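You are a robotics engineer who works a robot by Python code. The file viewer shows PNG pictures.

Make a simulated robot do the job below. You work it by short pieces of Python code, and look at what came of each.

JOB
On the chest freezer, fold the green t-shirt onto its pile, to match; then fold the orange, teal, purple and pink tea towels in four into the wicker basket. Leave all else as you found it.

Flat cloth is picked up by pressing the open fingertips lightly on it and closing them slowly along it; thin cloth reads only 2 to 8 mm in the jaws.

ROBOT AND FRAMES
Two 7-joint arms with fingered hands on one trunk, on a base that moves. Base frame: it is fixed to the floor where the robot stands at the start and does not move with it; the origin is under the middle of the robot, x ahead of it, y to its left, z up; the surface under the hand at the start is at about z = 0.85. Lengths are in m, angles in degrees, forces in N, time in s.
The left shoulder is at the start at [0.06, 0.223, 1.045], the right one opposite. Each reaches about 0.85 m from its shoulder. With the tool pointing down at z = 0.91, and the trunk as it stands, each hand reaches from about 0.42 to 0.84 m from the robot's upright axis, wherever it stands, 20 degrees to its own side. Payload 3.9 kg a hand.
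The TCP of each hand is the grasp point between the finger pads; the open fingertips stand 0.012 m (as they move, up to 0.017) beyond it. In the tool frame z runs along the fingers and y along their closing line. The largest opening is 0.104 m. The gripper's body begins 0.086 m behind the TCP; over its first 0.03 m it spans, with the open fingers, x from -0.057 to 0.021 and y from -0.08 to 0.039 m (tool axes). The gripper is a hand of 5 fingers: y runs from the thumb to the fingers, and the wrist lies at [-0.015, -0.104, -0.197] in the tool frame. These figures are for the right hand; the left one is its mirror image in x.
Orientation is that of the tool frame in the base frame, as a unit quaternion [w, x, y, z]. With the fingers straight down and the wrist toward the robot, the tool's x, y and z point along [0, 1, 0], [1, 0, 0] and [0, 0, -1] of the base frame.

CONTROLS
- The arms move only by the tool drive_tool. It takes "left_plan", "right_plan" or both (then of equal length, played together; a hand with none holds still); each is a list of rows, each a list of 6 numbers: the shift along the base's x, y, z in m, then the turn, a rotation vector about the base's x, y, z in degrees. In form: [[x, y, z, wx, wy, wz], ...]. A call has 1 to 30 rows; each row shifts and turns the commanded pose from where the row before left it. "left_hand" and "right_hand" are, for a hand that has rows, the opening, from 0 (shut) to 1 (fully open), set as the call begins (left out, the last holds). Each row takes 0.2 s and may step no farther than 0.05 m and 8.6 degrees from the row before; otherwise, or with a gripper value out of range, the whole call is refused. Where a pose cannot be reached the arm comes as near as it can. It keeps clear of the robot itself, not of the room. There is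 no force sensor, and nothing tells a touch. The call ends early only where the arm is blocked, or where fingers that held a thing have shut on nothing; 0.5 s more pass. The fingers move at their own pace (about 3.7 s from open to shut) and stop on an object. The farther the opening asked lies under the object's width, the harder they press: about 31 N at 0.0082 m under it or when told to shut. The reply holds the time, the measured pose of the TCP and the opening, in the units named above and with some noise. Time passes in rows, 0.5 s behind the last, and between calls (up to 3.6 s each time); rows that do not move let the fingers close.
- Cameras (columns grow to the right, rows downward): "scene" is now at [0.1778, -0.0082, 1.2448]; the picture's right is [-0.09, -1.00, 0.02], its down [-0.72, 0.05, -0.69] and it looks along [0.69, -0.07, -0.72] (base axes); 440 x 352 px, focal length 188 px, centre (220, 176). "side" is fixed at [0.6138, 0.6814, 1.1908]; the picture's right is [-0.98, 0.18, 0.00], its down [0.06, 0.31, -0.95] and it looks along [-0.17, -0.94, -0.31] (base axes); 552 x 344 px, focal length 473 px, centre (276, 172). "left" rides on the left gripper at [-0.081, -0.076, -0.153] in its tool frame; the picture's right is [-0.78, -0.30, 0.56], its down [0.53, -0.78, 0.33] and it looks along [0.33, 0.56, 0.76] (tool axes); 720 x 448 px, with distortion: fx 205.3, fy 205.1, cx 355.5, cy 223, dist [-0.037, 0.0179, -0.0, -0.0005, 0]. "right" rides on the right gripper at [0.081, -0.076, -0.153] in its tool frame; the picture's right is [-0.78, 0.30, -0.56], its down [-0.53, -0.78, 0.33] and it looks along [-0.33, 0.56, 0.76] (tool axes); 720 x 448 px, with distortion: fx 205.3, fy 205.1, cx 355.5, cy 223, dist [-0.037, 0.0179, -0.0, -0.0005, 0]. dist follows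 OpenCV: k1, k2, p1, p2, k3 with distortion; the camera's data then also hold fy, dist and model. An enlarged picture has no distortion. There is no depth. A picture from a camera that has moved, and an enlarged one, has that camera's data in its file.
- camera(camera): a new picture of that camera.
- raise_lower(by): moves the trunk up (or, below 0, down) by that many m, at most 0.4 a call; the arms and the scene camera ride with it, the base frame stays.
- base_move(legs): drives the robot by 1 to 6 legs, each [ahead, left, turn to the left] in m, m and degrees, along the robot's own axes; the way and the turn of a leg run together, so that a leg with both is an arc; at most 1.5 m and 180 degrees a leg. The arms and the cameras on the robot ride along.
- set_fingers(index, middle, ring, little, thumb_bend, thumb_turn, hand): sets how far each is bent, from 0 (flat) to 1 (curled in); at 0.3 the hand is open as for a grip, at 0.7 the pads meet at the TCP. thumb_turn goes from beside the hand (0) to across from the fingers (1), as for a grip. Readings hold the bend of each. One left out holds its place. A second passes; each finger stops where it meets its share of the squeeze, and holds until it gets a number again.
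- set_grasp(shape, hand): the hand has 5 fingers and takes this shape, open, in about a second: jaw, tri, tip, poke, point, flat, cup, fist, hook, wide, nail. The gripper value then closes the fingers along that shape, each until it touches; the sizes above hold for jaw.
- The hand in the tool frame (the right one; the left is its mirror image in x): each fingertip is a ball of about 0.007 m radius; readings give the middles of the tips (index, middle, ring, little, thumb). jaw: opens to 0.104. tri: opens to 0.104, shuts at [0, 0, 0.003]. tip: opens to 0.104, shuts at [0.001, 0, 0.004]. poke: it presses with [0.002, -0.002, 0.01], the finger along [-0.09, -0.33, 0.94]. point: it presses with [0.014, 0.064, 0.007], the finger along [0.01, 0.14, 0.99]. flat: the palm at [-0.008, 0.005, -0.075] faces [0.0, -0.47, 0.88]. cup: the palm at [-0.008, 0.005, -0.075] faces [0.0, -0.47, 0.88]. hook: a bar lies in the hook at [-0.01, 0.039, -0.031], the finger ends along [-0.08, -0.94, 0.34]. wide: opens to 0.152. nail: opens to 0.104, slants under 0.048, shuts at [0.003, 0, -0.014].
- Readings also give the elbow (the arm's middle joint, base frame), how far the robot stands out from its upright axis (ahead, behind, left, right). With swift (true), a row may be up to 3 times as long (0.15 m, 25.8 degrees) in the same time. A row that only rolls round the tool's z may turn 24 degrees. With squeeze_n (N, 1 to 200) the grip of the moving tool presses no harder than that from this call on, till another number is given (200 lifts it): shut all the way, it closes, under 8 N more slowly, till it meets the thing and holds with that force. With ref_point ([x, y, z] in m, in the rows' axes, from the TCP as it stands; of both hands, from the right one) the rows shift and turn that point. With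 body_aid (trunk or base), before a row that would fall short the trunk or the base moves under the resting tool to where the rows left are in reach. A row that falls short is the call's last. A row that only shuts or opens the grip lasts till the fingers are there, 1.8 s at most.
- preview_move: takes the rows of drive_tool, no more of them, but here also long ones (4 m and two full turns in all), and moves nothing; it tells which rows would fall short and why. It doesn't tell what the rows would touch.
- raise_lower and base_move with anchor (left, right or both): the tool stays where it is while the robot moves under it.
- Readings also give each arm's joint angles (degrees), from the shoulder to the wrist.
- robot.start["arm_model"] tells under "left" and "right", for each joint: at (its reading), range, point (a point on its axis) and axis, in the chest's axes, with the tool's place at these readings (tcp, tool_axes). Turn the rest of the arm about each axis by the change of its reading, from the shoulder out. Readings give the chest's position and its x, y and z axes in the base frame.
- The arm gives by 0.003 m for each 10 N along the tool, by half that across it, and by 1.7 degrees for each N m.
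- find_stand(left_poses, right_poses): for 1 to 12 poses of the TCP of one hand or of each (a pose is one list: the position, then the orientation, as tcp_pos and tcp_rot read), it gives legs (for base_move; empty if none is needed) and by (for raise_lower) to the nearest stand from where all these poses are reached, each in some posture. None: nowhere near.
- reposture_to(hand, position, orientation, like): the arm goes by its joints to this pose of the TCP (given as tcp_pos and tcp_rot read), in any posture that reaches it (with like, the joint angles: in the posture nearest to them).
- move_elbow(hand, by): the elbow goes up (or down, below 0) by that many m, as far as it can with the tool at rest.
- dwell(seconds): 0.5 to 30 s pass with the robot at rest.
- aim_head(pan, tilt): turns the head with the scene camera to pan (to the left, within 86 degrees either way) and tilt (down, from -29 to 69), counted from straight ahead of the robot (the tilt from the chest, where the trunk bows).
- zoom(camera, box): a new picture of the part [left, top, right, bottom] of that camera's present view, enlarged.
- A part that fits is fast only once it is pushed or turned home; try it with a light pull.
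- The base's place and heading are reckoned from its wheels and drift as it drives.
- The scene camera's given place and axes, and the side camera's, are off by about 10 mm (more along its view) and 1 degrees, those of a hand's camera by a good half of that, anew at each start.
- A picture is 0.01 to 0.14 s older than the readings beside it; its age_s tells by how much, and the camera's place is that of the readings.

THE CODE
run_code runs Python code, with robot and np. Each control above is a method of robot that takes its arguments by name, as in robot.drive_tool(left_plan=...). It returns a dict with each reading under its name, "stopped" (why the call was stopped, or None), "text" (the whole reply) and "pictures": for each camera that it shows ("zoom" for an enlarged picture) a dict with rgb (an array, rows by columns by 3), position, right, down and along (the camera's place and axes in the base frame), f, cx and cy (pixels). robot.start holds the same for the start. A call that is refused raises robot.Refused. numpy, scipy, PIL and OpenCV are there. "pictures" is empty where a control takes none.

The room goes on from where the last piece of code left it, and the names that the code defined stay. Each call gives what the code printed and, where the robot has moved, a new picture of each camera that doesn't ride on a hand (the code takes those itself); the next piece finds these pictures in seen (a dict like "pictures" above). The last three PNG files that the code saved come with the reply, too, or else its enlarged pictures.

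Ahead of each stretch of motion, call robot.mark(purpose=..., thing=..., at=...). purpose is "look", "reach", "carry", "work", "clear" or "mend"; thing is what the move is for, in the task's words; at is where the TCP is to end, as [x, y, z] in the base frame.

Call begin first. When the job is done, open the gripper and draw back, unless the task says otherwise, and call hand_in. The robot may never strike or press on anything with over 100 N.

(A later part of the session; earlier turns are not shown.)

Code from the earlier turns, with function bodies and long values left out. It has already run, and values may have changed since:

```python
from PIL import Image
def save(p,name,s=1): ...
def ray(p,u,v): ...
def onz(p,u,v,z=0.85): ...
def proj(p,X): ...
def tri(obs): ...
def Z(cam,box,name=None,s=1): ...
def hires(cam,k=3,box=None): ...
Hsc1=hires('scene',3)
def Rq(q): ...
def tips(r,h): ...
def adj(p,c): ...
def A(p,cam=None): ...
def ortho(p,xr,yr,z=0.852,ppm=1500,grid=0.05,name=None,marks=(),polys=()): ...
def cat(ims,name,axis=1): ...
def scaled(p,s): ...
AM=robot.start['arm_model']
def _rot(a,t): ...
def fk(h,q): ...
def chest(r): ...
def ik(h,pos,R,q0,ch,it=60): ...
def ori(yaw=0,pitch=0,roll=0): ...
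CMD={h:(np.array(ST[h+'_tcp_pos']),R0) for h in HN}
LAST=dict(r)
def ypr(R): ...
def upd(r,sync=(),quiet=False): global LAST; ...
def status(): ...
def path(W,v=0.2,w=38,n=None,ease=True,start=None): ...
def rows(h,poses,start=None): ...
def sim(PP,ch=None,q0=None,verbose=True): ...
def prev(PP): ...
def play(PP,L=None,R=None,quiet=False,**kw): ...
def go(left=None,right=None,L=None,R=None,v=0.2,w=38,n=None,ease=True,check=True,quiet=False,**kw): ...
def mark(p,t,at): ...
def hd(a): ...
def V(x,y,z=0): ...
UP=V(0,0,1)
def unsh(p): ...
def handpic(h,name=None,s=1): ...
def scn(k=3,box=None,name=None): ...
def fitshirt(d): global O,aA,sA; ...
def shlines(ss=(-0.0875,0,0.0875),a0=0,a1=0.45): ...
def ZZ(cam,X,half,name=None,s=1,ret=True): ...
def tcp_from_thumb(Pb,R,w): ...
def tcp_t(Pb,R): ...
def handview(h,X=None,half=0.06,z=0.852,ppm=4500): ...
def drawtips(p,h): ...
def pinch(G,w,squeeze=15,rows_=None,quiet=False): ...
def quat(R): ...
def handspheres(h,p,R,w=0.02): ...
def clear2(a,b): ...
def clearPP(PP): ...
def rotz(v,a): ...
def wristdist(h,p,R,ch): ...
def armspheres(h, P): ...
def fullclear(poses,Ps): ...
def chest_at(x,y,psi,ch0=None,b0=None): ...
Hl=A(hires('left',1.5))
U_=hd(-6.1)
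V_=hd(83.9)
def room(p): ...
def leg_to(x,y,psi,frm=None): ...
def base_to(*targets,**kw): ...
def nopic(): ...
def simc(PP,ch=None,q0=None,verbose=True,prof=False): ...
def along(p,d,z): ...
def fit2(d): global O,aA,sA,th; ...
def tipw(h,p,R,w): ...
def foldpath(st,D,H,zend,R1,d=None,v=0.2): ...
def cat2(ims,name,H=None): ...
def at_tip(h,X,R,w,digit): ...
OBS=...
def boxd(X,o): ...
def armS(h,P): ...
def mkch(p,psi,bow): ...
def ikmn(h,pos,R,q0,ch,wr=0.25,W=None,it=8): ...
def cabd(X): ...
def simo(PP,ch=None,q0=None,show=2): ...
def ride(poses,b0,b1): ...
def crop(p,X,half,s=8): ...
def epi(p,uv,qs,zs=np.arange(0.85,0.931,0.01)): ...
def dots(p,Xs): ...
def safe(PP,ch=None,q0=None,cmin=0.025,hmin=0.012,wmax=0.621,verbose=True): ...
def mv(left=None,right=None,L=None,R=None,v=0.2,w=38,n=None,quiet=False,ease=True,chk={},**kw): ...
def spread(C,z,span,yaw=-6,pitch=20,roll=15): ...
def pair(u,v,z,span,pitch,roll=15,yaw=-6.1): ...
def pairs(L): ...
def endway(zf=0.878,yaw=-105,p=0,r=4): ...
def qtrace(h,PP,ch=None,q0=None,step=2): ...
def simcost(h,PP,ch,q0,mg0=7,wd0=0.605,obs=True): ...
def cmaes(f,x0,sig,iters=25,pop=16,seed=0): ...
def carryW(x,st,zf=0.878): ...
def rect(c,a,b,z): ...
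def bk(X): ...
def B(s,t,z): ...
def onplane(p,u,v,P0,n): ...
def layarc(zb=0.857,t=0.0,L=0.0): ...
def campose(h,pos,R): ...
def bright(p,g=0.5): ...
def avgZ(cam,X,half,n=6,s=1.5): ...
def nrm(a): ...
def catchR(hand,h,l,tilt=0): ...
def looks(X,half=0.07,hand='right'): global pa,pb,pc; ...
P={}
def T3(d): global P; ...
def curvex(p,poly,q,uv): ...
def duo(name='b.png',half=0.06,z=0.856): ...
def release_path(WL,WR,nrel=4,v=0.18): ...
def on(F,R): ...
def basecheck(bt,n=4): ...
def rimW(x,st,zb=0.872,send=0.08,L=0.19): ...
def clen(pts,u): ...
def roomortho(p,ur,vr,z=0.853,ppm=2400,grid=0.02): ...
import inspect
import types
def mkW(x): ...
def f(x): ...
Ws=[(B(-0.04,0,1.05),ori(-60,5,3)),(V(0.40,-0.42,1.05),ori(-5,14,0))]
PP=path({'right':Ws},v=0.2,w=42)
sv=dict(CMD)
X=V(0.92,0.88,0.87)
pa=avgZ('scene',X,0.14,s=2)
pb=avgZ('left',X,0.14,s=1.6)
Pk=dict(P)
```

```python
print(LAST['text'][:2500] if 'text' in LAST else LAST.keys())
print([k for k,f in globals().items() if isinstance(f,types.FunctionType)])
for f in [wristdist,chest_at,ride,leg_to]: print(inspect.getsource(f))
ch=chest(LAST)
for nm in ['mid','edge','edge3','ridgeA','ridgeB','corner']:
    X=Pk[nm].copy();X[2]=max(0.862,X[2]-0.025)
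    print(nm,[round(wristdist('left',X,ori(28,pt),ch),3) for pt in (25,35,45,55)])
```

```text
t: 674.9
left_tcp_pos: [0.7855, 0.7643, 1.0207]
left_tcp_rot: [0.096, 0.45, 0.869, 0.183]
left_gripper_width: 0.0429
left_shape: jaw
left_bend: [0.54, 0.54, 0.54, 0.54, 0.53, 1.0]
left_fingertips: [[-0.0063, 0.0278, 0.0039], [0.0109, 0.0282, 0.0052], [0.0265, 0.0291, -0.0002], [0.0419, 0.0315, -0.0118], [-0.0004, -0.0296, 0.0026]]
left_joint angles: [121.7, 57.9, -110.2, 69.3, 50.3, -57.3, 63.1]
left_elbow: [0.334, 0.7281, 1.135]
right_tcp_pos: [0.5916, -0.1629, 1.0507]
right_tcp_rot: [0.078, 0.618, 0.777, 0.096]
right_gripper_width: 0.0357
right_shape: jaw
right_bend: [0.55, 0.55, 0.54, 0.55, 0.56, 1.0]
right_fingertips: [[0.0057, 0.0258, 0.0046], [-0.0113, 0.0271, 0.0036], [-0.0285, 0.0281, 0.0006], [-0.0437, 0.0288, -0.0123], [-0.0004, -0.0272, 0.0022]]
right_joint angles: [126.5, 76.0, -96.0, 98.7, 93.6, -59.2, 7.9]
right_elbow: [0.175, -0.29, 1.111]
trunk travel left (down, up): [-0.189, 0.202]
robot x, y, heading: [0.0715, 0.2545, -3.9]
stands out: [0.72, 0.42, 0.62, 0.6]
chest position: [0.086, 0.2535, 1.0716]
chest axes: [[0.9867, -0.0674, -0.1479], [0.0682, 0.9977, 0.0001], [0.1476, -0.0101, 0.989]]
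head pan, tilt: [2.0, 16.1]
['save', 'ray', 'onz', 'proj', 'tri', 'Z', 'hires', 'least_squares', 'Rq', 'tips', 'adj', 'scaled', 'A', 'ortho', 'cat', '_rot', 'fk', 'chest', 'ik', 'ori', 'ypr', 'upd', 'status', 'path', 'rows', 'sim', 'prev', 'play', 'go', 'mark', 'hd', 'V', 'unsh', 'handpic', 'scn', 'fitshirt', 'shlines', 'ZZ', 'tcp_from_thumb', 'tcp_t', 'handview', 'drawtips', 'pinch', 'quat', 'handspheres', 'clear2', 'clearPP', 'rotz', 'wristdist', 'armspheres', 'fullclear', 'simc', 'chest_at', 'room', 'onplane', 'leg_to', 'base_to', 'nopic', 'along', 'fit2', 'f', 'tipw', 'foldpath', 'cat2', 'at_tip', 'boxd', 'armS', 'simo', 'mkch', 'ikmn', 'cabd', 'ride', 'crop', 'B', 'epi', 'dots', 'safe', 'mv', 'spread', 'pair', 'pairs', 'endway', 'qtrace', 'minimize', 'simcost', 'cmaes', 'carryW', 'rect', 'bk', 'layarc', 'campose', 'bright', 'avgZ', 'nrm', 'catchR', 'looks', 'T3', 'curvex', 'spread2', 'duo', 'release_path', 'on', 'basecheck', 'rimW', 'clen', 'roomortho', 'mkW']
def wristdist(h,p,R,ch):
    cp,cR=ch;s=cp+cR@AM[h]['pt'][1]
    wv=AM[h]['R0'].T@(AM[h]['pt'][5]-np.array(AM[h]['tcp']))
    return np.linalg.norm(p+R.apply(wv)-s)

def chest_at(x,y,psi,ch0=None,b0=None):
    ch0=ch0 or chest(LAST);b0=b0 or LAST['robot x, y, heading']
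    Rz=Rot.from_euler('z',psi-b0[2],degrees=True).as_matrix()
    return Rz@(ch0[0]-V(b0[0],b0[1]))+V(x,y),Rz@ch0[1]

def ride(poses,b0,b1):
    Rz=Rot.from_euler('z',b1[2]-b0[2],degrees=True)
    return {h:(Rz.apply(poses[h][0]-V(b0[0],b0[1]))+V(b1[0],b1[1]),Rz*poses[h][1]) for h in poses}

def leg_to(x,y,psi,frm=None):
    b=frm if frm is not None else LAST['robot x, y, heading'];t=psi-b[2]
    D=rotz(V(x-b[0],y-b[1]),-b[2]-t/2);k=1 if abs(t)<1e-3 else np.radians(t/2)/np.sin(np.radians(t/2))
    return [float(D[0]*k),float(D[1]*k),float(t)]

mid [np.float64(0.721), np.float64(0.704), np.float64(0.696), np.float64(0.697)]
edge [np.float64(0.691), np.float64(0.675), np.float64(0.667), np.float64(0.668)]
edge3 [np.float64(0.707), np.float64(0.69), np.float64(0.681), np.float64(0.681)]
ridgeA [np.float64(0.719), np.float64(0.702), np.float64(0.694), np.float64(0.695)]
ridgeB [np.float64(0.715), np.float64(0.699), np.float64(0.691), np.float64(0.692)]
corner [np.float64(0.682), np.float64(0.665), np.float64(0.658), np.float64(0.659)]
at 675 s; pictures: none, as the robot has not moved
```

```python
def stand(v,dl):
    u=0.0475+0.028*min(0,(dl-2))/18
    c=U_*u+V_*v;return (c[0],c[1],-6.1+dl)
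b0=LAST['robot x, y, heading'];print('now',room(V(b0[0],b0[1],0)))
import io,contextlib
for v,dl in [(0.36,-6),(0.38,-8),(0.36,-14),(0.40,-10),(0.42,2),(0.38,-16),(0.42,-8)]:
    b=stand(v,dl);ch=chest_at(*b);stt=ride(CMD,b0,b)
    sv=dict(CMD);CMD.update(stt)
    print('stand',np.round(b,3),'v',v,'dl',dl,'L at',stt['left'][0].round(3))
    safe({'left':[stt['left']]},ch=ch)
    for nm,X,yw,pt in [('corner',V(0.905,0.905,0.866),25,40),('edge',V(0.945,0.825,0.876),18,42)]:
        PP=path({'left':[(X+V(-0.02,0,0.06),ori(yw,pt)),(X,ori(yw,pt))]},v=0.15);print('  ',nm,end=' ');safe(PP,ch=ch)
    CMD.update(sv)
```

```text
now [0.0441 0.2607 0.    ]
stand [  0.073   0.354 -12.1  ] v 0.36 dl -6 L at [0.853 0.757 1.021]
NOT OK rows 1 hands 0.510 | l clear -0.007 rack wd 0.543 margin (36, 3) err 0.000 elb [0.4  0.78 1.14] q [121, 58, -110, 69, 50, -57, 63]
   corner NOT OK rows 10 hands 0.507 | l clear -0.03 rack wd 0.615 margin (19, 4) err 0.000 elb [0.43 0.76 1.03] q [88, 54, -101, 33, 6, -15, 101]
   edge NOT OK rows 8 hands 0.499 | l clear -0.009 rack wd 0.619 margin (15, 4) err 0.000 elb [0.45 0.73 1.02] q [88, 46, -97, 30, 0, -13, 102]
stand [  0.072   0.374 -14.1  ] v 0.38 dl -8 L at [0.865 0.75  1.021]
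NOT OK rows 1 hands 0.510 | l clear -0.017 rack wd 0.543 margin (36, 3) err 0.000 elb [0.42 0.79 1.14] q [121, 58, -110, 69, 50, -57, 63]
   corner NOT OK rows 10 hands 0.512 | l clear -0.049 rack wd 0.603 margin (27, 4) err 0.000 elb [0.42 0.79 1.04] q [91, 58, -105, 42, 5, -21, 105]
   edge NOT OK rows 8 hands 0.504 | l clear -0.026 rack wd 0.608 margin (24, 4) err 0.000 elb [0.45 0.76 1.03] q [90, 51, -101, 38, 0, -19, 105]
stand [  0.061   0.356 -20.1  ] v 0.36 dl -14 L at [0.889 0.646 1.021]
OK rows 1 hands 0.510 | l clear 0.037 rack wd 0.543 margin (36, 3) err 0.000 elb [0.45 0.74 1.14] q [121, 58, -110, 69, 50, -57, 63]
   corner NOT OK rows 13 hands 0.513 | l clear -0.023 rack wd 0.608 margin (24, 4) err 0.000 elb [0.43 0.77 1.03] q [88, 65, -103, 38, 2, -16, 107]
   edge NOT OK rows 10 hands 0.512 | l clear -0.006 rack wd 0.610 margin (22, 4) err 0.000 elb [0.45 0.74 1.03] q [87, 59, -98, 37, -3, -15, 107]
stand [  0.071   0.395 -16.1  ] v 0.4 dl -10 L at [0.877 0.742 1.021]
NOT OK rows 1 hands 0.510 | l clear -0.026 rack wd 0.543 margin (36, 3) err 0.000 elb [0.43 0.8  1.14] q [121, 58, -110, 69, 50, -57, 63]
   corner NOT OK rows 10 hands 0.512 | l clear -0.068 rack wd 0.591 margin (34, 3) err 0.000 elb [0.42 0.82 1.04] q [93, 62, -108, 49, 4, -26, 107]
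   edge NOT OK rows 8 hands 0.508 | l clear -0.044 rack wd 0.597 margin (31, 4) err 0.000 elb [0.45 0.78 1.04] q [92, 54, -104, 45, 0, -24, 107]
stand [ 0.092  0.413 -4.1  ] v 0.42 dl 2 L at [0.808 0.92  1.021]
NOT OK rows 1 hands 0.510 | l clear -0.102 rack wd 0.543 margin (36, 3) err 0.000 elb [0.36 0.88 1.14] q [121, 58, -110, 69, 50, -57, 63]
   corner NOT OK rows 8 hands 0.497 | l clear -0.1 rack wd 0.598 margin (30, 4) err 0.000 elb [0.42 0.83 1.04] q [93, 44, -107, 45, 7, -27, 103]
   edge NOT OK rows 9 hands 0.485 | l clear -0.096 rack wd 0.609 margin (23, 4) err 0.000 elb [0.45 0.78 1.03] q [92, 35, -105, 38, 3, -23, 104]
stand [  0.06    0.376 -22.1  ] v 0.38 dl -16 L at [0.897 0.637 1.021]
OK rows 1 hands 0.510 | l clear 0.031 rack wd 0.543 margin (36, 3) err 0.000 elb [0.46 0.74 1.14] q [121, 58, -110, 69, 50, -57, 63]
   corner NOT OK rows 13 hands 0.513 | l clear -0.044 rack wd 0.596 margin (31, 4) err 0.000 elb [0.43 0.79 1.05] q [92, 69, -109, 46, 2, -21, 111]
   edge NOT OK rows 11 hands 0.513 | l clear -0.025 rack wd 0.600 margin (29, 4) err 0.000 elb [0.45 0.76 1.04] q [90, 63, -103, 44, -3, -20, 110]
stand [  0.076   0.414 -14.1  ] v 0.42 dl -8 L at [0.869 0.79  1.021]
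NOT OK rows 1 hands 0.510 | l clear -0.057 rack wd 0.543 margin (36, 3) err 0.000 elb [0.42 0.83 1.14] q [121, 58, -110, 69, 50, -57, 63]
   corner NOT OK rows 9 hands 0.512 | l clear -0.089 rack wd 0.583 margin (34, 3) err 0.000 elb [0.42 0.84 1.05] q [94, 59, -110, 52, 5, -30, 107]
   edge NOT OK rows 7 hands 0.505 | l clear -0.062 rack wd 0.592 margin (33, 4) err 0.000 elb [0.45 0.8  1.04] q [93, 51, -106, 48, 1, -27, 107]
at 675 s; pictures: none, as the robot has not moved
```

```python
print(robot.start.get('stands out'),robot.start.get('chest position'),robot.start.get('trunk travel left (down, up)'),robot.start.get('chest axes'))
q,e,a,Ps=ikmn('left',*CMD['left'],np.array(LAST['left_joint angles']),chest(LAST))
for p_ in Ps: print(room(p_))
S_=armS('left',Ps);print(np.c_[[room(s[:3]) for s in S_],S_[:,3],boxd(S_,OBS['rack'])].round(3))
print(robot.find_stand(left_poses=[list(V(0.905,0.905,0.866))+list(quat(ori(25,40)))])['text'])
```

```text
[0.56, 0.42, 0.58, 0.51] [0.0223, 0.0005, 1.0514] [-0.17, 0.221] [[0.9844, -0.0001, -0.1758], [0.0, 1.0, -0.0005], [0.1758, 0.0005, 0.9844]]
[0.0905 0.4155 1.0665]
[0.0878 0.485  1.0665]
[0.1331 0.5698 1.0871]
[0.2566 0.7581 1.135 ]
[0.3546 0.7653 1.1454]
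[0.5581 0.7393 1.1589]
[0.5941 0.7709 1.1322]
[[0.088 0.485 1.066 0.06  0.34 ]
 [0.122 0.54  1.08  0.06  0.285]
 [0.155 0.594 1.094 0.06  0.231]
 [0.189 0.649 1.108 0.06  0.176]
 [0.223 0.703 1.121 0.06  0.122]
 [0.257 0.758 1.135 0.07  0.057]
 [0.317 0.754 1.14  0.052 0.079]
 [0.377 0.751 1.145 0.052 0.084]
 [0.437 0.747 1.149 0.052 0.108]
 [0.498 0.743 1.154 0.052 0.149]
 [0.558 0.739 1.159 0.052 0.197]]
legs: [[0.0, 0.3, 0.0]]
by: -0.1
at 675 s; pictures: scene, side
```

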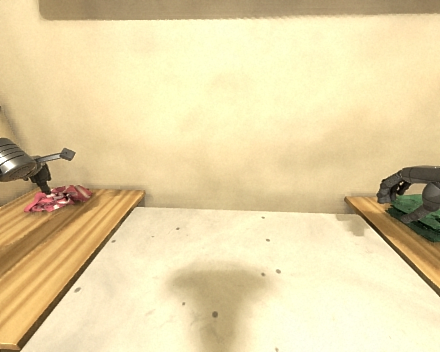

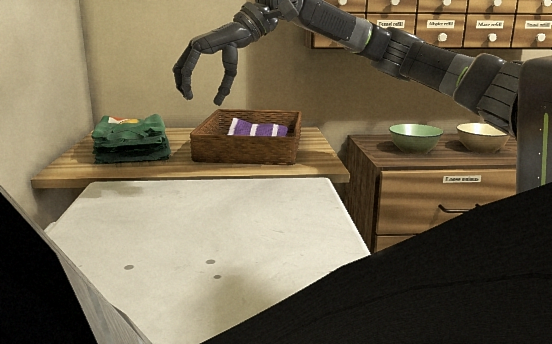

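```python
def swivels(h,pose,ch,q0):
    out=[]
    for j3 in (-140,-130,-120,-110,-90,-70,-50):
        q=np.array(q0,float);q[2]=j3
        W_=np.ones(7);W_[2]=1e-6
        q,e,a,Ps=ikmn(h,*pose,q,ch,W=W_,it=60)
        S_=armS(h,Ps);mg=np.minimum(q-AM[h]['lim'][:,0],AM[h]['lim'][:,1]-q)
        out.append((j3,round(boxd(S_,OBS['rack']).min(),3),round(boxd(S_,OBS['top']).min(),3),round(e,3),int(mg.min()),q.round().astype(int).tolist()))
    return out
for v,dl in [(0.33,-16),(0.36,-14),(0.36,-6),(0.33,-22)]:
    b=stand(v,dl);ch=chest_at(*b)
    for nm,X,yw,pt in [('corner',V(0.9,0.9,0.866),30,45),('edge',V(0.94,0.82,0.88),20,45)]:
        print(v,dl,nm,'wd',round(wristdist('left',X,ori(yw,pt),ch),3))
        for o in swivels('left',(X,ori(yw,pt)),ch,[88,60,-103,38,2,-16,107]): print('    ',o)
```

```text
0.33 -16 corner wd 0.613
     (-140, np.float64(0.058), np.float64(0.03), np.float64(0.0), 7, [98, 62, -140, 35, -7, -22, 146])
     (-130, np.float64(0.053), np.float64(0.03), np.float64(0.0), 17, [95, 64, -130, 35, -8, -22, 140])
     (-120, np.float64(0.049), np.float64(0.03), np.float64(0.0), 20, [91, 65, -120, 35, -10, -22, 134])
     (-110, np.float64(0.046), np.float64(0.03), np.float64(0.0), 20, [87, 66, -110, 35, -11, -21, 128])
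     (-90, np.float64(0.043), np.float64(0.03), np.float64(0.0), 20, [78, 66, -90, 35, -13, -20, 118])
     (-70, np.float64(0.043), np.float64(0.03), np.float64(0.0), 20, [70, 66, -70, 35, -14, -19, 106])
     (-50, np.float64(0.046), np.float64(0.03), np.float64(0.0), 20, [62, 64, -50, 35, -15, -18, 94])
0.33 -16 edge wd 0.614
     (-140, np.float64(0.081), np.float64(0.044), np.float64(0.0), 7, [100, 58, -140, 35, -18, -18, 154])
     (-130, np.float64(0.074), np.float64(0.044), np.float64(0.0), 17, [97, 59, -130, 35, -18, -18, 146])
     (-120, np.float64(0.07), np.float64(0.044), np.float64(0.0), 20, [94, 60, -120, 35, -18, -17, 139])
     (-110, np.float64(0.066), np.float64(0.044), np.float64(0.0), 20, [90, 61, -110, 35, -18, -16, 132])
     (-90, np.float64(0.063), np.float64(0.044), np.float64(0.0), 20, [82, 62, -90, 35, -16, -15, 117])
     (-70, np.float64(0.063), np.float64(0.044), np.float64(0.0), 20, [74, 61, -70, 35, -13, -14, 100])
     (-50, np.float64(0.067), np.float64(0.044), np.float64(0.0), 20, [67, 59, -50, 35, -9, -13, 82])
0.36 -14 corner wd 0.598
     (-140, np.float64(0.018), np.float64(0.03), np.float64(0.0), 7, [103, 62, -140, 45, -2, -29, 137])
     (-130, np.float64(0.013), np.float64(0.03), np.float64(0.0), 17, [99, 63, -130, 45, -4, -29, 132])
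     (-120, np.float64(0.009), np.float64(0.03), np.float64(0.0), 27, [95, 65, -120, 45, -5, -29, 126])
     (-110, np.float64(0.005), np.float64(0.03), np.float64(0.0), 30, [90, 66, -110, 45, -6, -29, 121])
     (-90, np.float64(0.002), np.float64(0.03), np.float64(0.0), 30, [80, 66, -90, 45, -9, -28, 112])
     (-70, np.float64(0.002), np.float64(0.03), np.float64(0.0), 30, [70, 66, -70, 45, -11, -27, 102])
     (-50, np.float64(0.006), np.float64(0.03), np.float64(0.0), 30, [60, 63, -50, 45, -13, -26, 92])
0.36 -14 edge wd 0.601
     (-140, np.float64(0.045), np.float64(0.044), np.float64(0.0), 7, [104, 56, -140, 43, -9, -24, 142])
     (-130, np.float64(0.037), np.float64(0.044), np.float64(0.0), 17, [100, 58, -130, 43, -9, -24, 135])
     (-120, np.float64(0.032), np.float64(0.044), np.float64(0.0), 27, [96, 59, -120, 43, -10, -23, 128])
     (-110, np.float64(0.028), np.float64(0.044), np.float64(0.0), 29, [92, 60, -110, 43, -10, -23, 122])
     (-90, np.float64(0.024), np.float64(0.044), np.float64(0.0), 29, [83, 61, -90, 43, -10, -22, 109])
     (-70, np.float64(0.025), np.float64(0.044), np.float64(0.0), 29, [74, 60, -70, 43, -10, -21, 96])
     (-50, np.float64(0.03), np.float64(0.044), np.float64(0.0), 29, [66, 58, -50, 43, -9, -20, 81])
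0.36 -6 corner wd 0.606
     (-140, np.float64(0.022), np.float64(0.03), np.float64(0.0), 7, [101, 50, -140, 40, 1, -28, 137])
     (-130, np.float64(0.016), np.float64(0.03), np.float64(0.0), 17, [98, 52, -130, 40, -1, -28, 131])
     (-120, np.float64(0.011), np.float64(0.03), np.float64(0.0), 26, [94, 53, -120, 40, -3, -28, 125])
     (-110, np.float64(0.008), np.float64(0.03), np.float64(0.0), 26, [90, 54, -110, 40, -5, -28, 119])
     (-90, np.float64(0.005), np.float64(0.03), np.float64(0.0), 26, [82, 55, -90, 40, -8, -27, 108])
     (-70, np.float64(0.006), np.float64(0.03), np.float64(0.0), 26, [75, 54, -70, 40, -12, -26, 97])
     (-50, np.float64(0.013), np.float64(0.03), np.float64(0.0), 26, [67, 52, -50, 40, -15, -25, 85])
0.36 -6 edge wd 0.61
     (-140, np.float64(0.052), np.float64(0.044), np.float64(0.0), 7, [101, 44, -140, 37, -5, -22, 142])
     (-130, np.float64(0.044), np.float64(0.044), np.float64(0.0), 17, [98, 45, -130, 37, -6, -22, 135])
     (-120, np.float64(0.038), np.float64(0.044), np.float64(0.0), 23, [95, 47, -120, 37, -7, -22, 128])
     (-110, np.float64(0.034), np.float64(0.044), np.float64(0.0), 23, [92, 48, -110, 37, -8, -21, 120])
     (-90, np.float64(0.031), np.float64(0.044), np.float64(0.0), 23, [85, 49, -90, 37, -10, -20, 106])
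     (-70, np.float64(0.033), np.float64(0.044), np.float64(0.0), 23, [78, 48, -70, 37, -10, -19, 91])
     (-50, np.float64(0.041), np.float64(0.044), np.float64(0.0), 23, [72, 45, -50, 37, -10, -19, 75])
0.33 -22 corner wd 0.612
     (-140, np.float64(0.062), np.float64(0.03), np.float64(0.0), 7, [99, 70, -140, 36, -11, -22, 148])
     (-130, np.float64(0.058), np.float64(0.03), np.float64(0.0), 17, [95, 72, -130, 36, -12, -21, 143])
     (-120, np.float64(0.055), np.float64(0.03), np.float64(0.0), 21, [90, 73, -120, 36, -12, -21, 138])
     (-110, np.float64(0.052), np.float64(0.03), np.float64(0.0), 21, [85, 73, -110, 36, -13, -21, 133])
     (-90, np.float64(0.049), np.float64(0.03), np.float64(0.0), 21, [75, 74, -90, 36, -14, -20, 124])
     (-70, np.float64(0.048), np.float64(0.03), np.float64(0.0), 21, [64, 73, -70, 36, -15, -19, 114])
     (-50, np.float64(0.049), np.float64(0.03), np.float64(0.0), 21, [54, 72, -50, 36, -15, -18, 103])
0.33 -22 edge wd 0.611
     (-140, np.float64(0.083), np.float64(0.044), np.float64(0.0), 7, [102, 66, -140, 36, -21, -18, 155])
     (-130, np.float64(0.077), np.float64(0.044), np.float64(0.0), 17, [98, 68, -130, 36, -21, -18, 148])
     (-120, np.float64(0.073), np.float64(0.044), np.float64(0.0), 22, [94, 69, -120, 36, -21, -17, 142])
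     (-110, np.float64(0.07), np.float64(0.044), np.float64(0.0), 22, [89, 69, -110, 36, -21, -16, 136])
     (-90, np.float64(0.066), np.float64(0.044), np.float64(0.0), 22, [79, 70, -90, 36, -19, -15, 123])
     (-70, np.float64(0.065), np.float64(0.044), np.float64(0.0), 22, [70, 69, -70, 36, -16, -14, 108])
     (-50, np.float64(0.067), np.float64(0.044), np.float64(0.0), 22, [61, 68, -50, 36, -11, -13, 91])
at 675 s; pictures: none, as the robot has not moved
```

```python
found=[]
def scan(o,name,d=0):
    if isinstance(o,dict):
        if 'rgb' in o and 'along' in o: found.append((name,o));return
        if d<3:
            for k,v_ in list(o.items()): scan(v_,name+'.'+str(k),d+1)
    elif isinstance(o,(list,tuple)) and d<2 and len(o)<40:
        for i,v_ in enumerate(o): scan(v_,name+f'[{i}]',d+1)
for k,v_ in list(globals().items()):
    if not k.startswith('_') and k not in('found',): scan(v_,k)
T=U_*-0.25+V_*0.68
for nm,o in found:
    d=T-np.array(o['position']);z=d@np.array(o['along'])
    if z>0:
        u,v=proj(o,T);H,Wd=o['rgb'].shape[:2]
        if -100<u<Wd+100 and -100<v<H+100: print(nm,int(u),int(v),(Wd,H),np.round(o['position'],2),np.round(o['along'],2))
print(len(found),[ (n,np.round(o['along'],1).tolist()) for n,o in found if o['along'][1]>0.75])
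```

```text
P_left 131 347 (440, 352) [0.15 0.08 1.26] [ 0.46  0.66 -0.59]
lf 462 530 (720, 448) [0.38 0.17 1.14] [ 0.55  0.34 -0.76]
Hsc1 393 1041 (1320, 1056) [0.15 0.08 1.26] [ 0.46  0.66 -0.59]
ST.pictures.left 462 530 (720, 448) [0.38 0.17 1.14] [ 0.55  0.34 -0.76]
pr 229 180 (1440, 896) [ 0.59 -0.    1.08] [ 0.38  0.51 -0.77]
r1 59 -70 (720, 450) [ 0.56 -0.1   1.05] [ 0.4   0.53 -0.75]
70 [('Hl', [0.4, 0.9, -0.3]), ('pb2', [-0.1, 0.9, -0.3]), ('PUR.left', [0.1, 0.8, -0.5])]
at 675 s; pictures: none, as the robot has not moved
```

```python
def foot(b,a=0.26,r=0.42,w=0.28):
    c=V(b[0],b[1],0);pts=[]
    cs=[(a,w),(a,-w),(-r,-w),(-r,w),(a,w)]
    for (x0,y0),(x1,y1) in zip(cs[:-1],cs[1:]):
        for t in np.linspace(0,1,14): pts.append(c+hd(b[2])*(x0+(x1-x0)*t)+hd(b[2]+90)*(y0+(y1-y0)*t))
    return pts
bn=stand(0.33,-16)
def show(p,name):
    Xs=[X for X in foot(bn) if (X-np.array(p['position']))@np.array(p['along'])>0.1]
    Image.fromarray(dots(p,Xs)).save(name)
show(Hsc1,'a.png');show(Hl,'b.png')
```

```text
at 675 s; pictures: a.png, b.png
```

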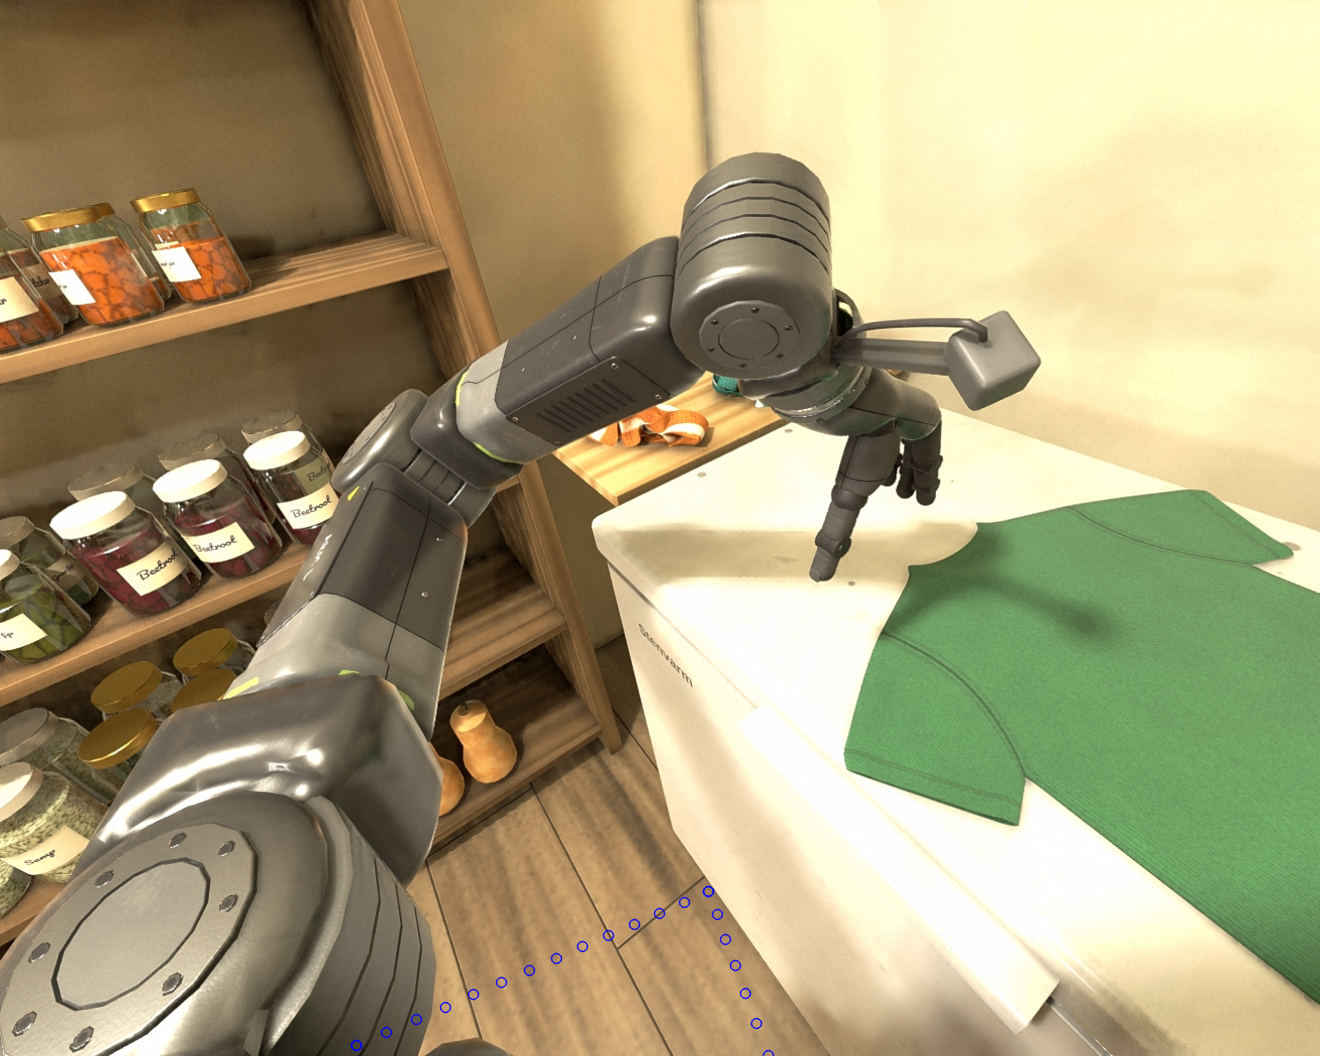

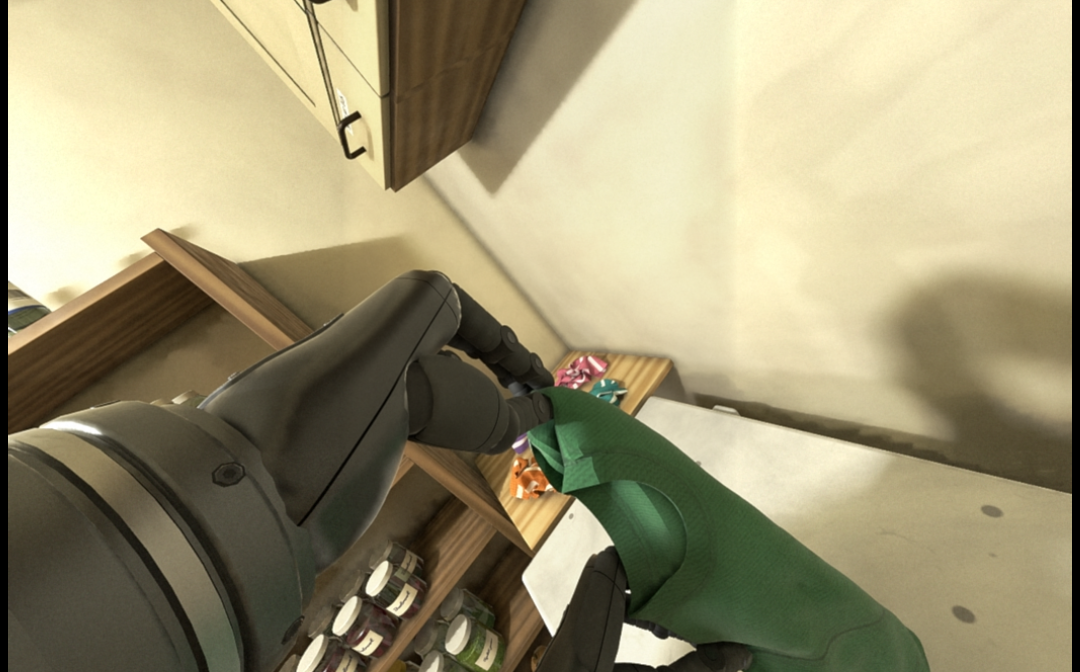

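```python
bn=stand(0.325,-16);print(bn)
st=basecheck(bn);ch=chest_at(*bn);sv=dict(CMD);CMD.update(st)
Xg=V(0.943,0.832,0.888)
for yw,pt in [(20,35),(20,42),(25,40),(15,40)]:
    Wp=[(V(0.915,0.70,1.0),ori(18,30)),(Xg+V(-0.035,-0.02,0.06),ori(yw,pt-2)),(Xg,ori(yw,pt))]
    PP=path({'left':Wp},v=0.15);safe(PP,ch=ch)
qtrace('left',PP,ch=ch)
CMD.update(sv)
```

```text
(np.float64(0.05392541309487325), np.float64(0.32108768245223496), -22.1)
OK rows 1 hands 0.510 | l clear 0.059 rack wd 0.543 margin (36, 3) err 0.000 elb [0.37 0.72 1.14] q [121, 58, -110, 69, 50, -57, 63] | r clear 0.232 basket wd 0.442 margin (43, 1) err 0.000 elb [ 0.13 -0.28  1.11] q [126, 76, -96, 98, 94, -59, 8]
OK rows 1 hands 0.510 | l clear 0.065 rack wd 0.543 margin (36, 3) err 0.000 elb [0.4  0.71 1.14] q [121, 58, -110, 69, 50, -57, 63] | r clear 0.237 bowls wd 0.442 margin (43, 1) err 0.000 elb [ 0.08 -0.27  1.11] q [126, 76, -96, 98, 94, -59, 8]
OK rows 1 hands 0.510 | l clear 0.073 rack wd 0.543 margin (36, 3) err 0.000 elb [0.43 0.7  1.14] q [121, 58, -110, 69, 50, -57, 63] | r clear 0.246 bowls wd 0.442 margin (43, 1) err 0.000 elb [ 0.03 -0.25  1.11] q [126, 76, -96, 98, 94, -59, 8]
OK rows 1 hands 0.510 | l clear 0.085 rack wd 0.543 margin (36, 3) err 0.000 elb [0.45 0.69 1.14] q [121, 58, -110, 69, 50, -57, 63] | r clear 0.257 bowls wd 0.442 margin (43, 1) err 0.000 elb [-0.02 -0.23  1.11] q [126, 76, -96, 98, 94, -59, 8]
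[0.8914 0.5824 1.0207] [ 0.4176 -0.2379  1.0507]
NOT OK rows 12 hands 0.506 | l clear 0.036 rack wd 0.631 margin (1, 4) err 0.028 elb [0.47 0.66 1.03] q [90, 53, -104, 15, 105, -9, 4]
NOT OK rows 12 hands 0.511 | l clear 0.027 rack wd 0.624 margin (10, 4) err 0.000 elb [0.46 0.69 1.03] q [87, 59, -97, 25, 1, -7, 104]
NOT OK rows 12 hands 0.510 | l clear 0.034 rack wd 0.624 margin (11, 4) err 0.000 elb [0.46 0.68 1.04] q [92, 57, -110, 25, 20, -13, 95]
NOT OK rows 12 hands 0.509 | l clear 0.026 rack wd 0.630 margin (1, 4) err 0.000 elb [0.47 0.67 1.03] q [91, 55, -121, 15, 38, 6, 86]
1 [0.904 0.625 1.016] [17. 26. -0.] [120, 60, -111, 65, 49, -51, 61] e 0.0 0.0 elb [0.45 0.7  1.13] wd 0.553
3 [0.914 0.681 1.005] [18. 29. -0.] [118, 63, -111, 61, 48, -43, 59] e 0.0 0.0 elb [0.44 0.71 1.12] wd 0.564
5 [0.913 0.738 0.989] [17. 32. -0.] [116, 68, -112, 58, 46, -33, 58] e 0.0 0.0 elb [0.42 0.73 1.1 ] wd 0.57
7 [0.909 0.795 0.964] [16. 36. -0.] [112, 72, -112, 53, 44, -21, 59] e 0.0 0.0 elb [0.41 0.75 1.09] wd 0.581
9 [0.916 0.823 0.928] [15. 39.  0.] [102, 70, -109, 45, 34, -11, 71] e 0.0 0.0 elb [0.42 0.74 1.07] wd 0.598
11 [0.943 0.832 0.888] [15. 40.  0.] [91, 55, -121, 15, 38, 6, 86] e 0.0 0.0 elb [0.47 0.67 1.03] wd 0.63
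at 675 s; pictures: none, as the robot has not moved
```

```python
Xe=V(0.942,0.838,0.874)
q0=np.array(LAST['left_joint angles'],float)
def mkP(x):
    b=stand(x[0],x[1]);ch=chest_at(*b);st=ride(CMD,b0,b)
    R_=ori(x[2],x[3],x[4])
    Wp=[(V(x[5],x[6],x[7]),ori(x[8],x[9],x[4]*.5)),(Xe+V(x[10],x[11],0.075),ori(x[2],x[3]-3,x[4])),(Xe+UP*0.018,R_),(Xe,R_)]
    return b,ch,st,Wp
def f(x,verb=False):
    b,ch,st,Wp=mkP(x);PP=path({'left':Wp},v=0.15,start=st)['left']
    q=q0.copy();c=0;cm=9;wm=0;j6=99
    for ps in PP:
        q,e,a,Ps=ikmn('left',*ps,q,ch,it=4);S_=armS('left',Ps)
        cm=min(cm,boxd(S_,OBS['rack']).min());wm=max(wm,wristdist('left',*ps,ch));j6=min(j6,-q[5])
        cc,rr=handspheres('left',*ps);c+=max(0,0.04-boxd(np.c_[cc,rr],OBS['wall']).min())*30+e*30
    c+=max(0,0.06-cm)*40+max(0,wm-0.614)*200+max(0,14-j6)*0.05+((x[3]-33)/10)**2*0.1+(x[4]/10)**2*0.1+max(0,-20-x[1])*0.2+((x[2]-22)/12)**2*0.05+max(0,0.99-x[7])*20
    if verb: print(cm,wm,j6)
    return c
x0=np.array([0.345,-16,22,35,0,0.95,0.68,1.0,15,28,-0.01,-0.015])
sg=np.array([0.01,2,4,3,3,0.012,0.02,0.01,4,3,0.008,0.008])
best=cmaes(f,x0,sg,iters=25,pop=20);print(best[0],best[1].round(3));f(best[1],True)
b,ch,st,Wp=mkP(best[1]);print(b,st['left'][0]);sv=dict(CMD);CMD.update(st);PP=path({'left':Wp},v=0.15);safe(PP,ch=ch);qtrace('left',PP,ch=ch,step=1);CMD.update(sv)
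```

```text
0.03736506532534247 [  0.362 -19.245  28.481  35.176   4.248   0.942   0.579   1.031  12.407  29.761   0.007  -0.044]
0.060846883439666655 0.6139205188088681 27.644648793026843
(np.float64(0.05287935214671816), np.float64(0.3587979946540479), np.float64(-25.344750327640327)) [0.9038 0.5723 1.0207]
OK rows 14 hands 0.506 | l clear 0.061 rack wd 0.614 margin (20, 4) err 0.000 elb [0.48 0.71 1.05] q [96, 60, -115, 34, 30, -28, 87]
0 [0.92  0.574 1.026] [13. 26.  1.] [120, 55, -110, 64, 49, -54, 63] e 0.0 0.0 elb [0.48 0.69 1.14] wd 0.554
1 [0.942 0.58  1.031] [13. 30.  2.] [119, 53, -111, 60, 46, -50, 63] e 0.0 0.0 elb [0.48 0.68 1.13] wd 0.567
2 [0.944 0.592 1.029] [14. 30.  2.] [119, 53, -111, 58, 45, -51, 64] e 0.0 0.0 elb [0.48 0.68 1.13] wd 0.569
3 [0.945 0.613 1.024] [16. 30.  3.] [118, 54, -112, 57, 44, -50, 65] e 0.0 0.0 elb [0.48 0.68 1.13] wd 0.572
4 [0.947 0.64  1.016] [18. 31.  3.] [117, 56, -112, 56, 43, -49, 65] e 0.0 0.0 elb [0.48 0.69 1.12] wd 0.575
5 [0.948 0.671 1.006] [20. 31.  3.] [116, 57, -113, 54, 42, -48, 66] e 0.0 0.0 elb [0.48 0.7  1.12] wd 0.579
6 [0.948 0.703 0.994] [22. 31.  4.] [115, 58, -113, 52, 42, -46, 66] e 0.0 0.0 elb [0.47 0.7  1.11] wd 0.584
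7 [0.949 0.735 0.981] [24. 31.  4.] [113, 59, -113, 49, 41, -43, 67] e 0.0 0.0 elb [0.47 0.71 1.11] wd 0.59
8 [0.949 0.764 0.967] [26. 32.  4.] [111, 60, -114, 45, 41, -41, 68] e 0.0 0.0 elb [0.47 0.71 1.1 ] wd 0.597
9 [0.949 0.789 0.952] [28. 32.  4.] [109, 59, -114, 41, 41, -38, 69] e 0.0 0.0 elb [0.48 0.71 1.09] wd 0.605
10 [0.948 0.81  0.936] [28. 33.  4.] [106, 60, -114, 38, 40, -35, 72] e 0.0 0.0 elb [0.48 0.71 1.08] wd 0.608
11 [0.944 0.831 0.913] [28. 34.  4.] [102, 61, -115, 37, 36, -31, 77] e 0.0 0.0 elb [0.47 0.71 1.07] wd 0.61
12 [0.942 0.838 0.888] [28. 35.  4.] [98, 61, -115, 36, 32, -29, 84] e 0.0 0.0 elb [0.47 0.71 1.06] wd 0.612
13 [0.942 0.838 0.874] [28. 35.  4.] [96, 60, -115, 34, 30, -28, 87] e 0.0 0.0 elb [0.48 0.71 1.05] wd 0.614
at 675 s; pictures: none, as the robot has not moved
```

```python
bn=tuple(float(z) for z in b)
st=basecheck(bn)
mark('reach','pink tea towel',Xe)
base_to(bn)
Wp=[(V(0.94,0.68,1.005),ori(19,30,3)),(V(0.94,0.79,0.97),ori(26,32,4))]
PP=path({'left':Wp},v=0.18);safe(PP);qtrace('left',PP)
```

```text
OK rows 1 hands 0.510 | l clear 0.053 rack wd 0.543 margin (36, 3) err 0.000 elb [0.37 0.73 1.14] q [121, 58, -110, 69, 50, -57, 63] | r clear 0.237 basket wd 0.442 margin (43, 1) err 0.000 elb [ 0.12 -0.27  1.11] q [126, 76, -96, 98, 94, -59, 8]
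OK rows 1 hands 0.510 | l clear 0.054 rack wd 0.543 margin (36, 3) err 0.000 elb [0.41 0.72 1.14] q [121, 58, -110, 69, 50, -57, 63] | r clear 0.249 bowls wd 0.442 margin (43, 1) err 0.000 elb [ 0.06 -0.25  1.11] q [126, 76, -96, 98, 94, -59, 8]
OK rows 1 hands 0.510 | l clear 0.059 rack wd 0.543 margin (36, 3) err 0.000 elb [0.44 0.71 1.14] q [121, 58, -110, 69, 50, -57, 63] | r clear 0.263 dresser wd 0.442 margin (43, 1) err 0.000 elb [ 0.01 -0.22  1.11] q [126, 76, -96, 98, 94, -59, 8]
OK rows 1 hands 0.510 | l clear 0.072 rack wd 0.543 margin (36, 3) err 0.000 elb [0.47 0.7  1.14] q [121, 58, -110, 69, 50, -57, 63] | r clear 0.277 dresser wd 0.442 margin (43, 1) err 0.000 elb [-0.05 -0.19  1.11] q [126, 76, -96, 98, 94, -59, 8]
[0.9038 0.5723 1.0207] [ 0.3844 -0.2199  1.0507]
L [0.9044 0.5713 1.0206] err mm [0. 0. 0.] ypr [13.7 23.7 -0.2] w 0.0429 tipz [1.0212 1.0201 0.9993] q [122, 58, -110, 69, 50, -57, 63]
R [ 0.3829 -0.2194  1.051 ] err mm [0. 0. 0.] ypr [-8.6 14.2 -0.1] w 0.0357 tipz [1.0459 1.0472 1.0352] q [126, 76, -96, 99, 94, -59, 8]
t 676.9 base [0.0518, 0.357, -25.3] chest [0.0661, 0.3538, 1.0716] bow 8.5
OK rows 8 hands 0.511 | l clear 0.048 rack wd 0.594 margin (32, 4) err 0.000 elb [0.46 0.73 1.1 ] q [113, 63, -114, 47, 41, -40, 66]
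1 [0.926 0.618 1.016] [16. 26.  1.] [120, 58, -111, 62, 48, -52, 62] e 0.0 0.0 elb [0.47 0.7  1.13] wd 0.56
3 [0.94  0.68  1.005] [19. 30.  3.] [118, 60, -112, 57, 43, -47, 64] e 0.0 0.0 elb [0.47 0.71 1.12] wd 0.573
5 [0.94  0.743 0.988] [23. 31.  4.] [115, 63, -113, 53, 42, -44, 65] e 0.0 0.0 elb [0.46 0.72 1.11] wd 0.583
7 [0.94 0.79 0.97] [26. 32.  4.] [113, 63, -114, 47, 41, -40, 66] e 0.0 0.0 elb [0.46 0.73 1.1 ] wd 0.594
at 677 s; pictures: scene, side
```

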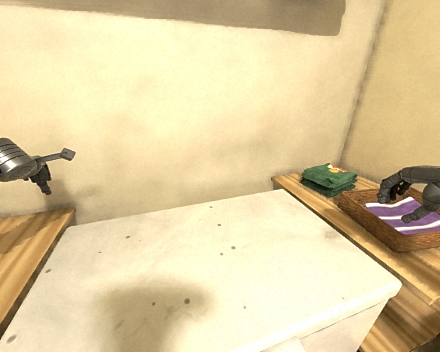

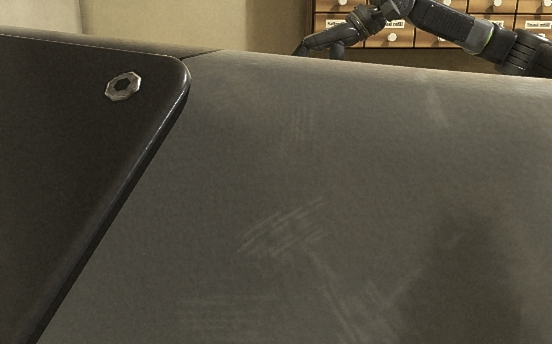

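```python
X=V(0.95,0.85,0.88)
p1=avgZ('left',X,0.12,s=1.6)
Wp=[(V(0.948,0.68,1.005),ori(19,30,3)),(V(0.949,0.79,0.965),ori(27,32,4))]
mv(left=Wp,v=0.18,L=0.72)
pb=avgZ('left',X,0.12,s=1.6);save(p1,'a.png');save(pb,'b.png')
```

```text
OK rows 8 hands 0.510 | l clear 0.063 rack wd 0.603 margin (27, 4) err 0.000 elb [0.47 0.71 1.1 ] q [110, 60, -114, 42, 43, -38, 66]
INFO: ["left joints allow a turn about the tool's z of: [20.0, -30.0]"]
L [0.949  0.7901 0.9641] err mm [-0.   0.1 -0.9] ypr [26.9 32.1  3.7] w 0.0739 tipz [0.9767 0.978  0.9301] q [109, 61, -110, 43, 41, -39, 65]
R [ 0.3831 -0.2192  1.0509] err mm [ 0.2  0.2 -0.1] ypr [-8.6 14.1 -0.2] w 0.0357 tipz [1.0457 1.047  1.0351] q [126, 76, -96, 99, 94, -59, 8]
t 678.8 base [0.0519, 0.3571, -25.3] chest [0.0662, 0.3542, 1.0718] bow 8.5
elbows [0.471, 0.716, 1.093] [-0.051, -0.185, 1.111] bend [0.42, 0.41, 0.41, 0.42, 0.41] [0.55, 0.55, 0.54, 0.55, 0.56]
at 679 s; pictures: scene, side, a.png, b.png
```

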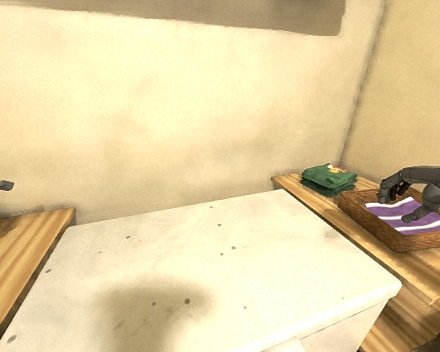

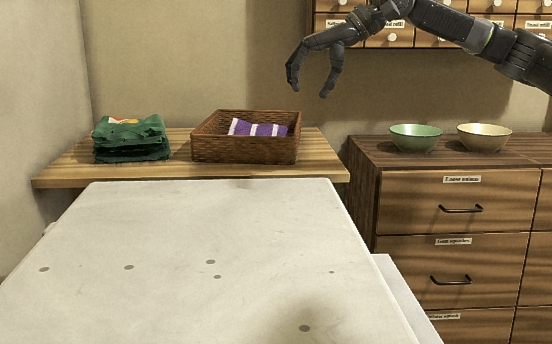

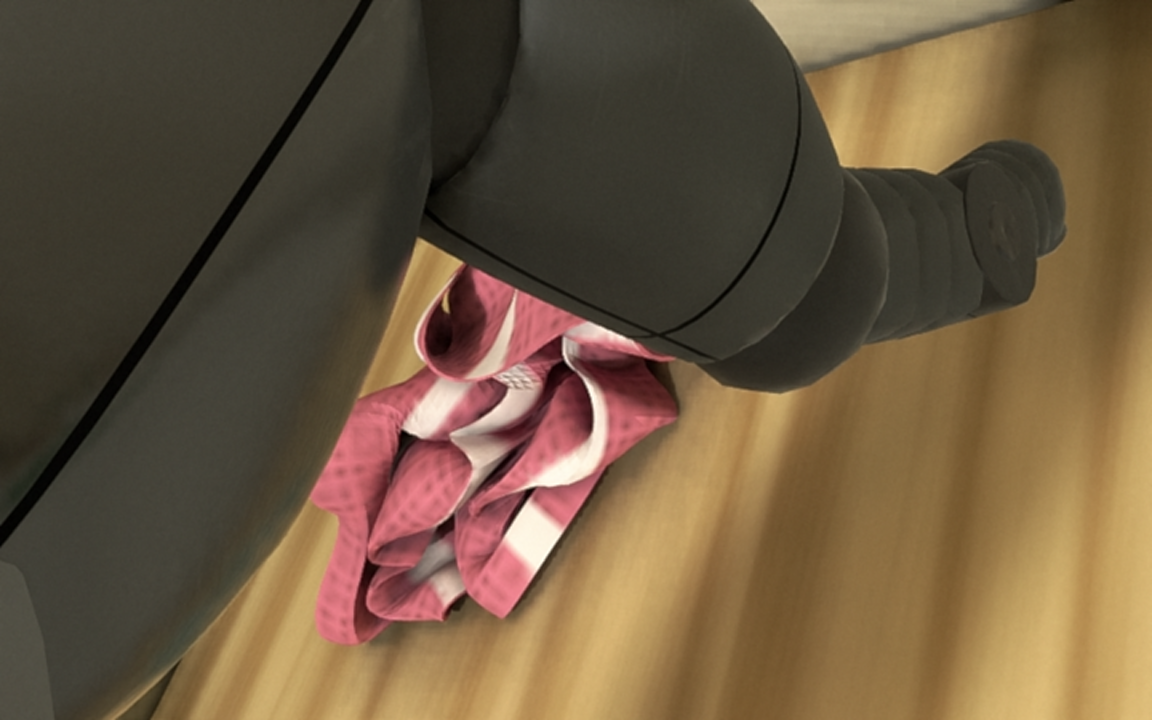

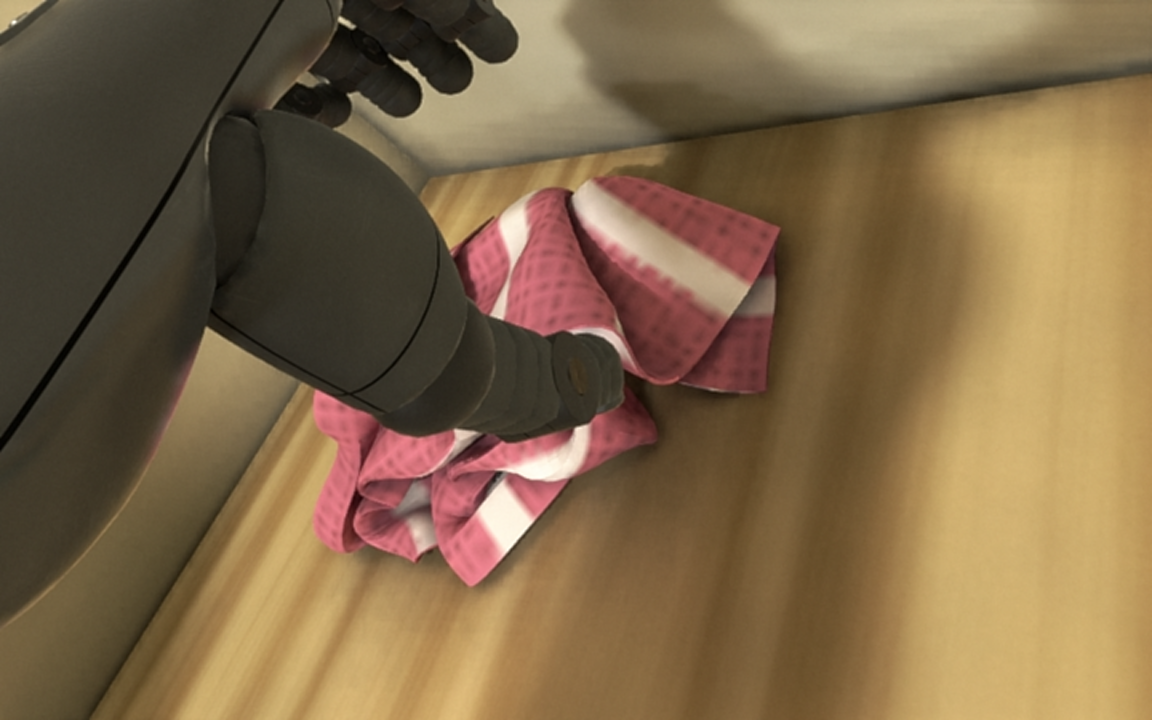

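```python
T3({'corner':[(p1,505,618),(pb,473,586)],'tipR':[(p1,679,415),(pb,657,441)],'c2':[(p1,444,622),(pb,416,562)],'hemS1':[(p1,535,575),(pb,506,555)]})
for k in P: print(k,(P[k]-Pk[k]).round(3))
for k,uv in [('farc1',(780,230)),('farc2',(766,392)),('corner',(473,586)),('tipR',(657,441))]: print(k,(onz(pb,*uv,Pk[k][2])-Pk[k]).round(3))
Image.fromarray(dots(pb,[Pk[k] for k in Pk])).save('a.png')
```

```text
corner [0.883 0.898 0.847] [[-3.4, 2.2], [3.2, -1.3]]
tipR [0.944 0.843 0.839] [[-1.7, 4.0], [1.9, -3.6]]
c2 [0.883 0.932 0.849] [[-4.5, 1.9], [3.9, -0.7]]
hemS1 [0.895 0.886 0.849] [[-2.4, 1.9], [2.3, -1.3]]
corner [ 0.001  0.002 -0.001]
tipR [ 0.002  0.007 -0.007]
c2 [-0.     0.003 -0.   ]
hemS1 [ 0.002  0.003 -0.002]
farc1 [-0.001  0.001  0.   ]
farc2 [0.    0.002 0.   ]
corner [0.    0.002 0.   ]
tipR [-0.002  0.001  0.   ]
at 679 s; pictures: a.png
```

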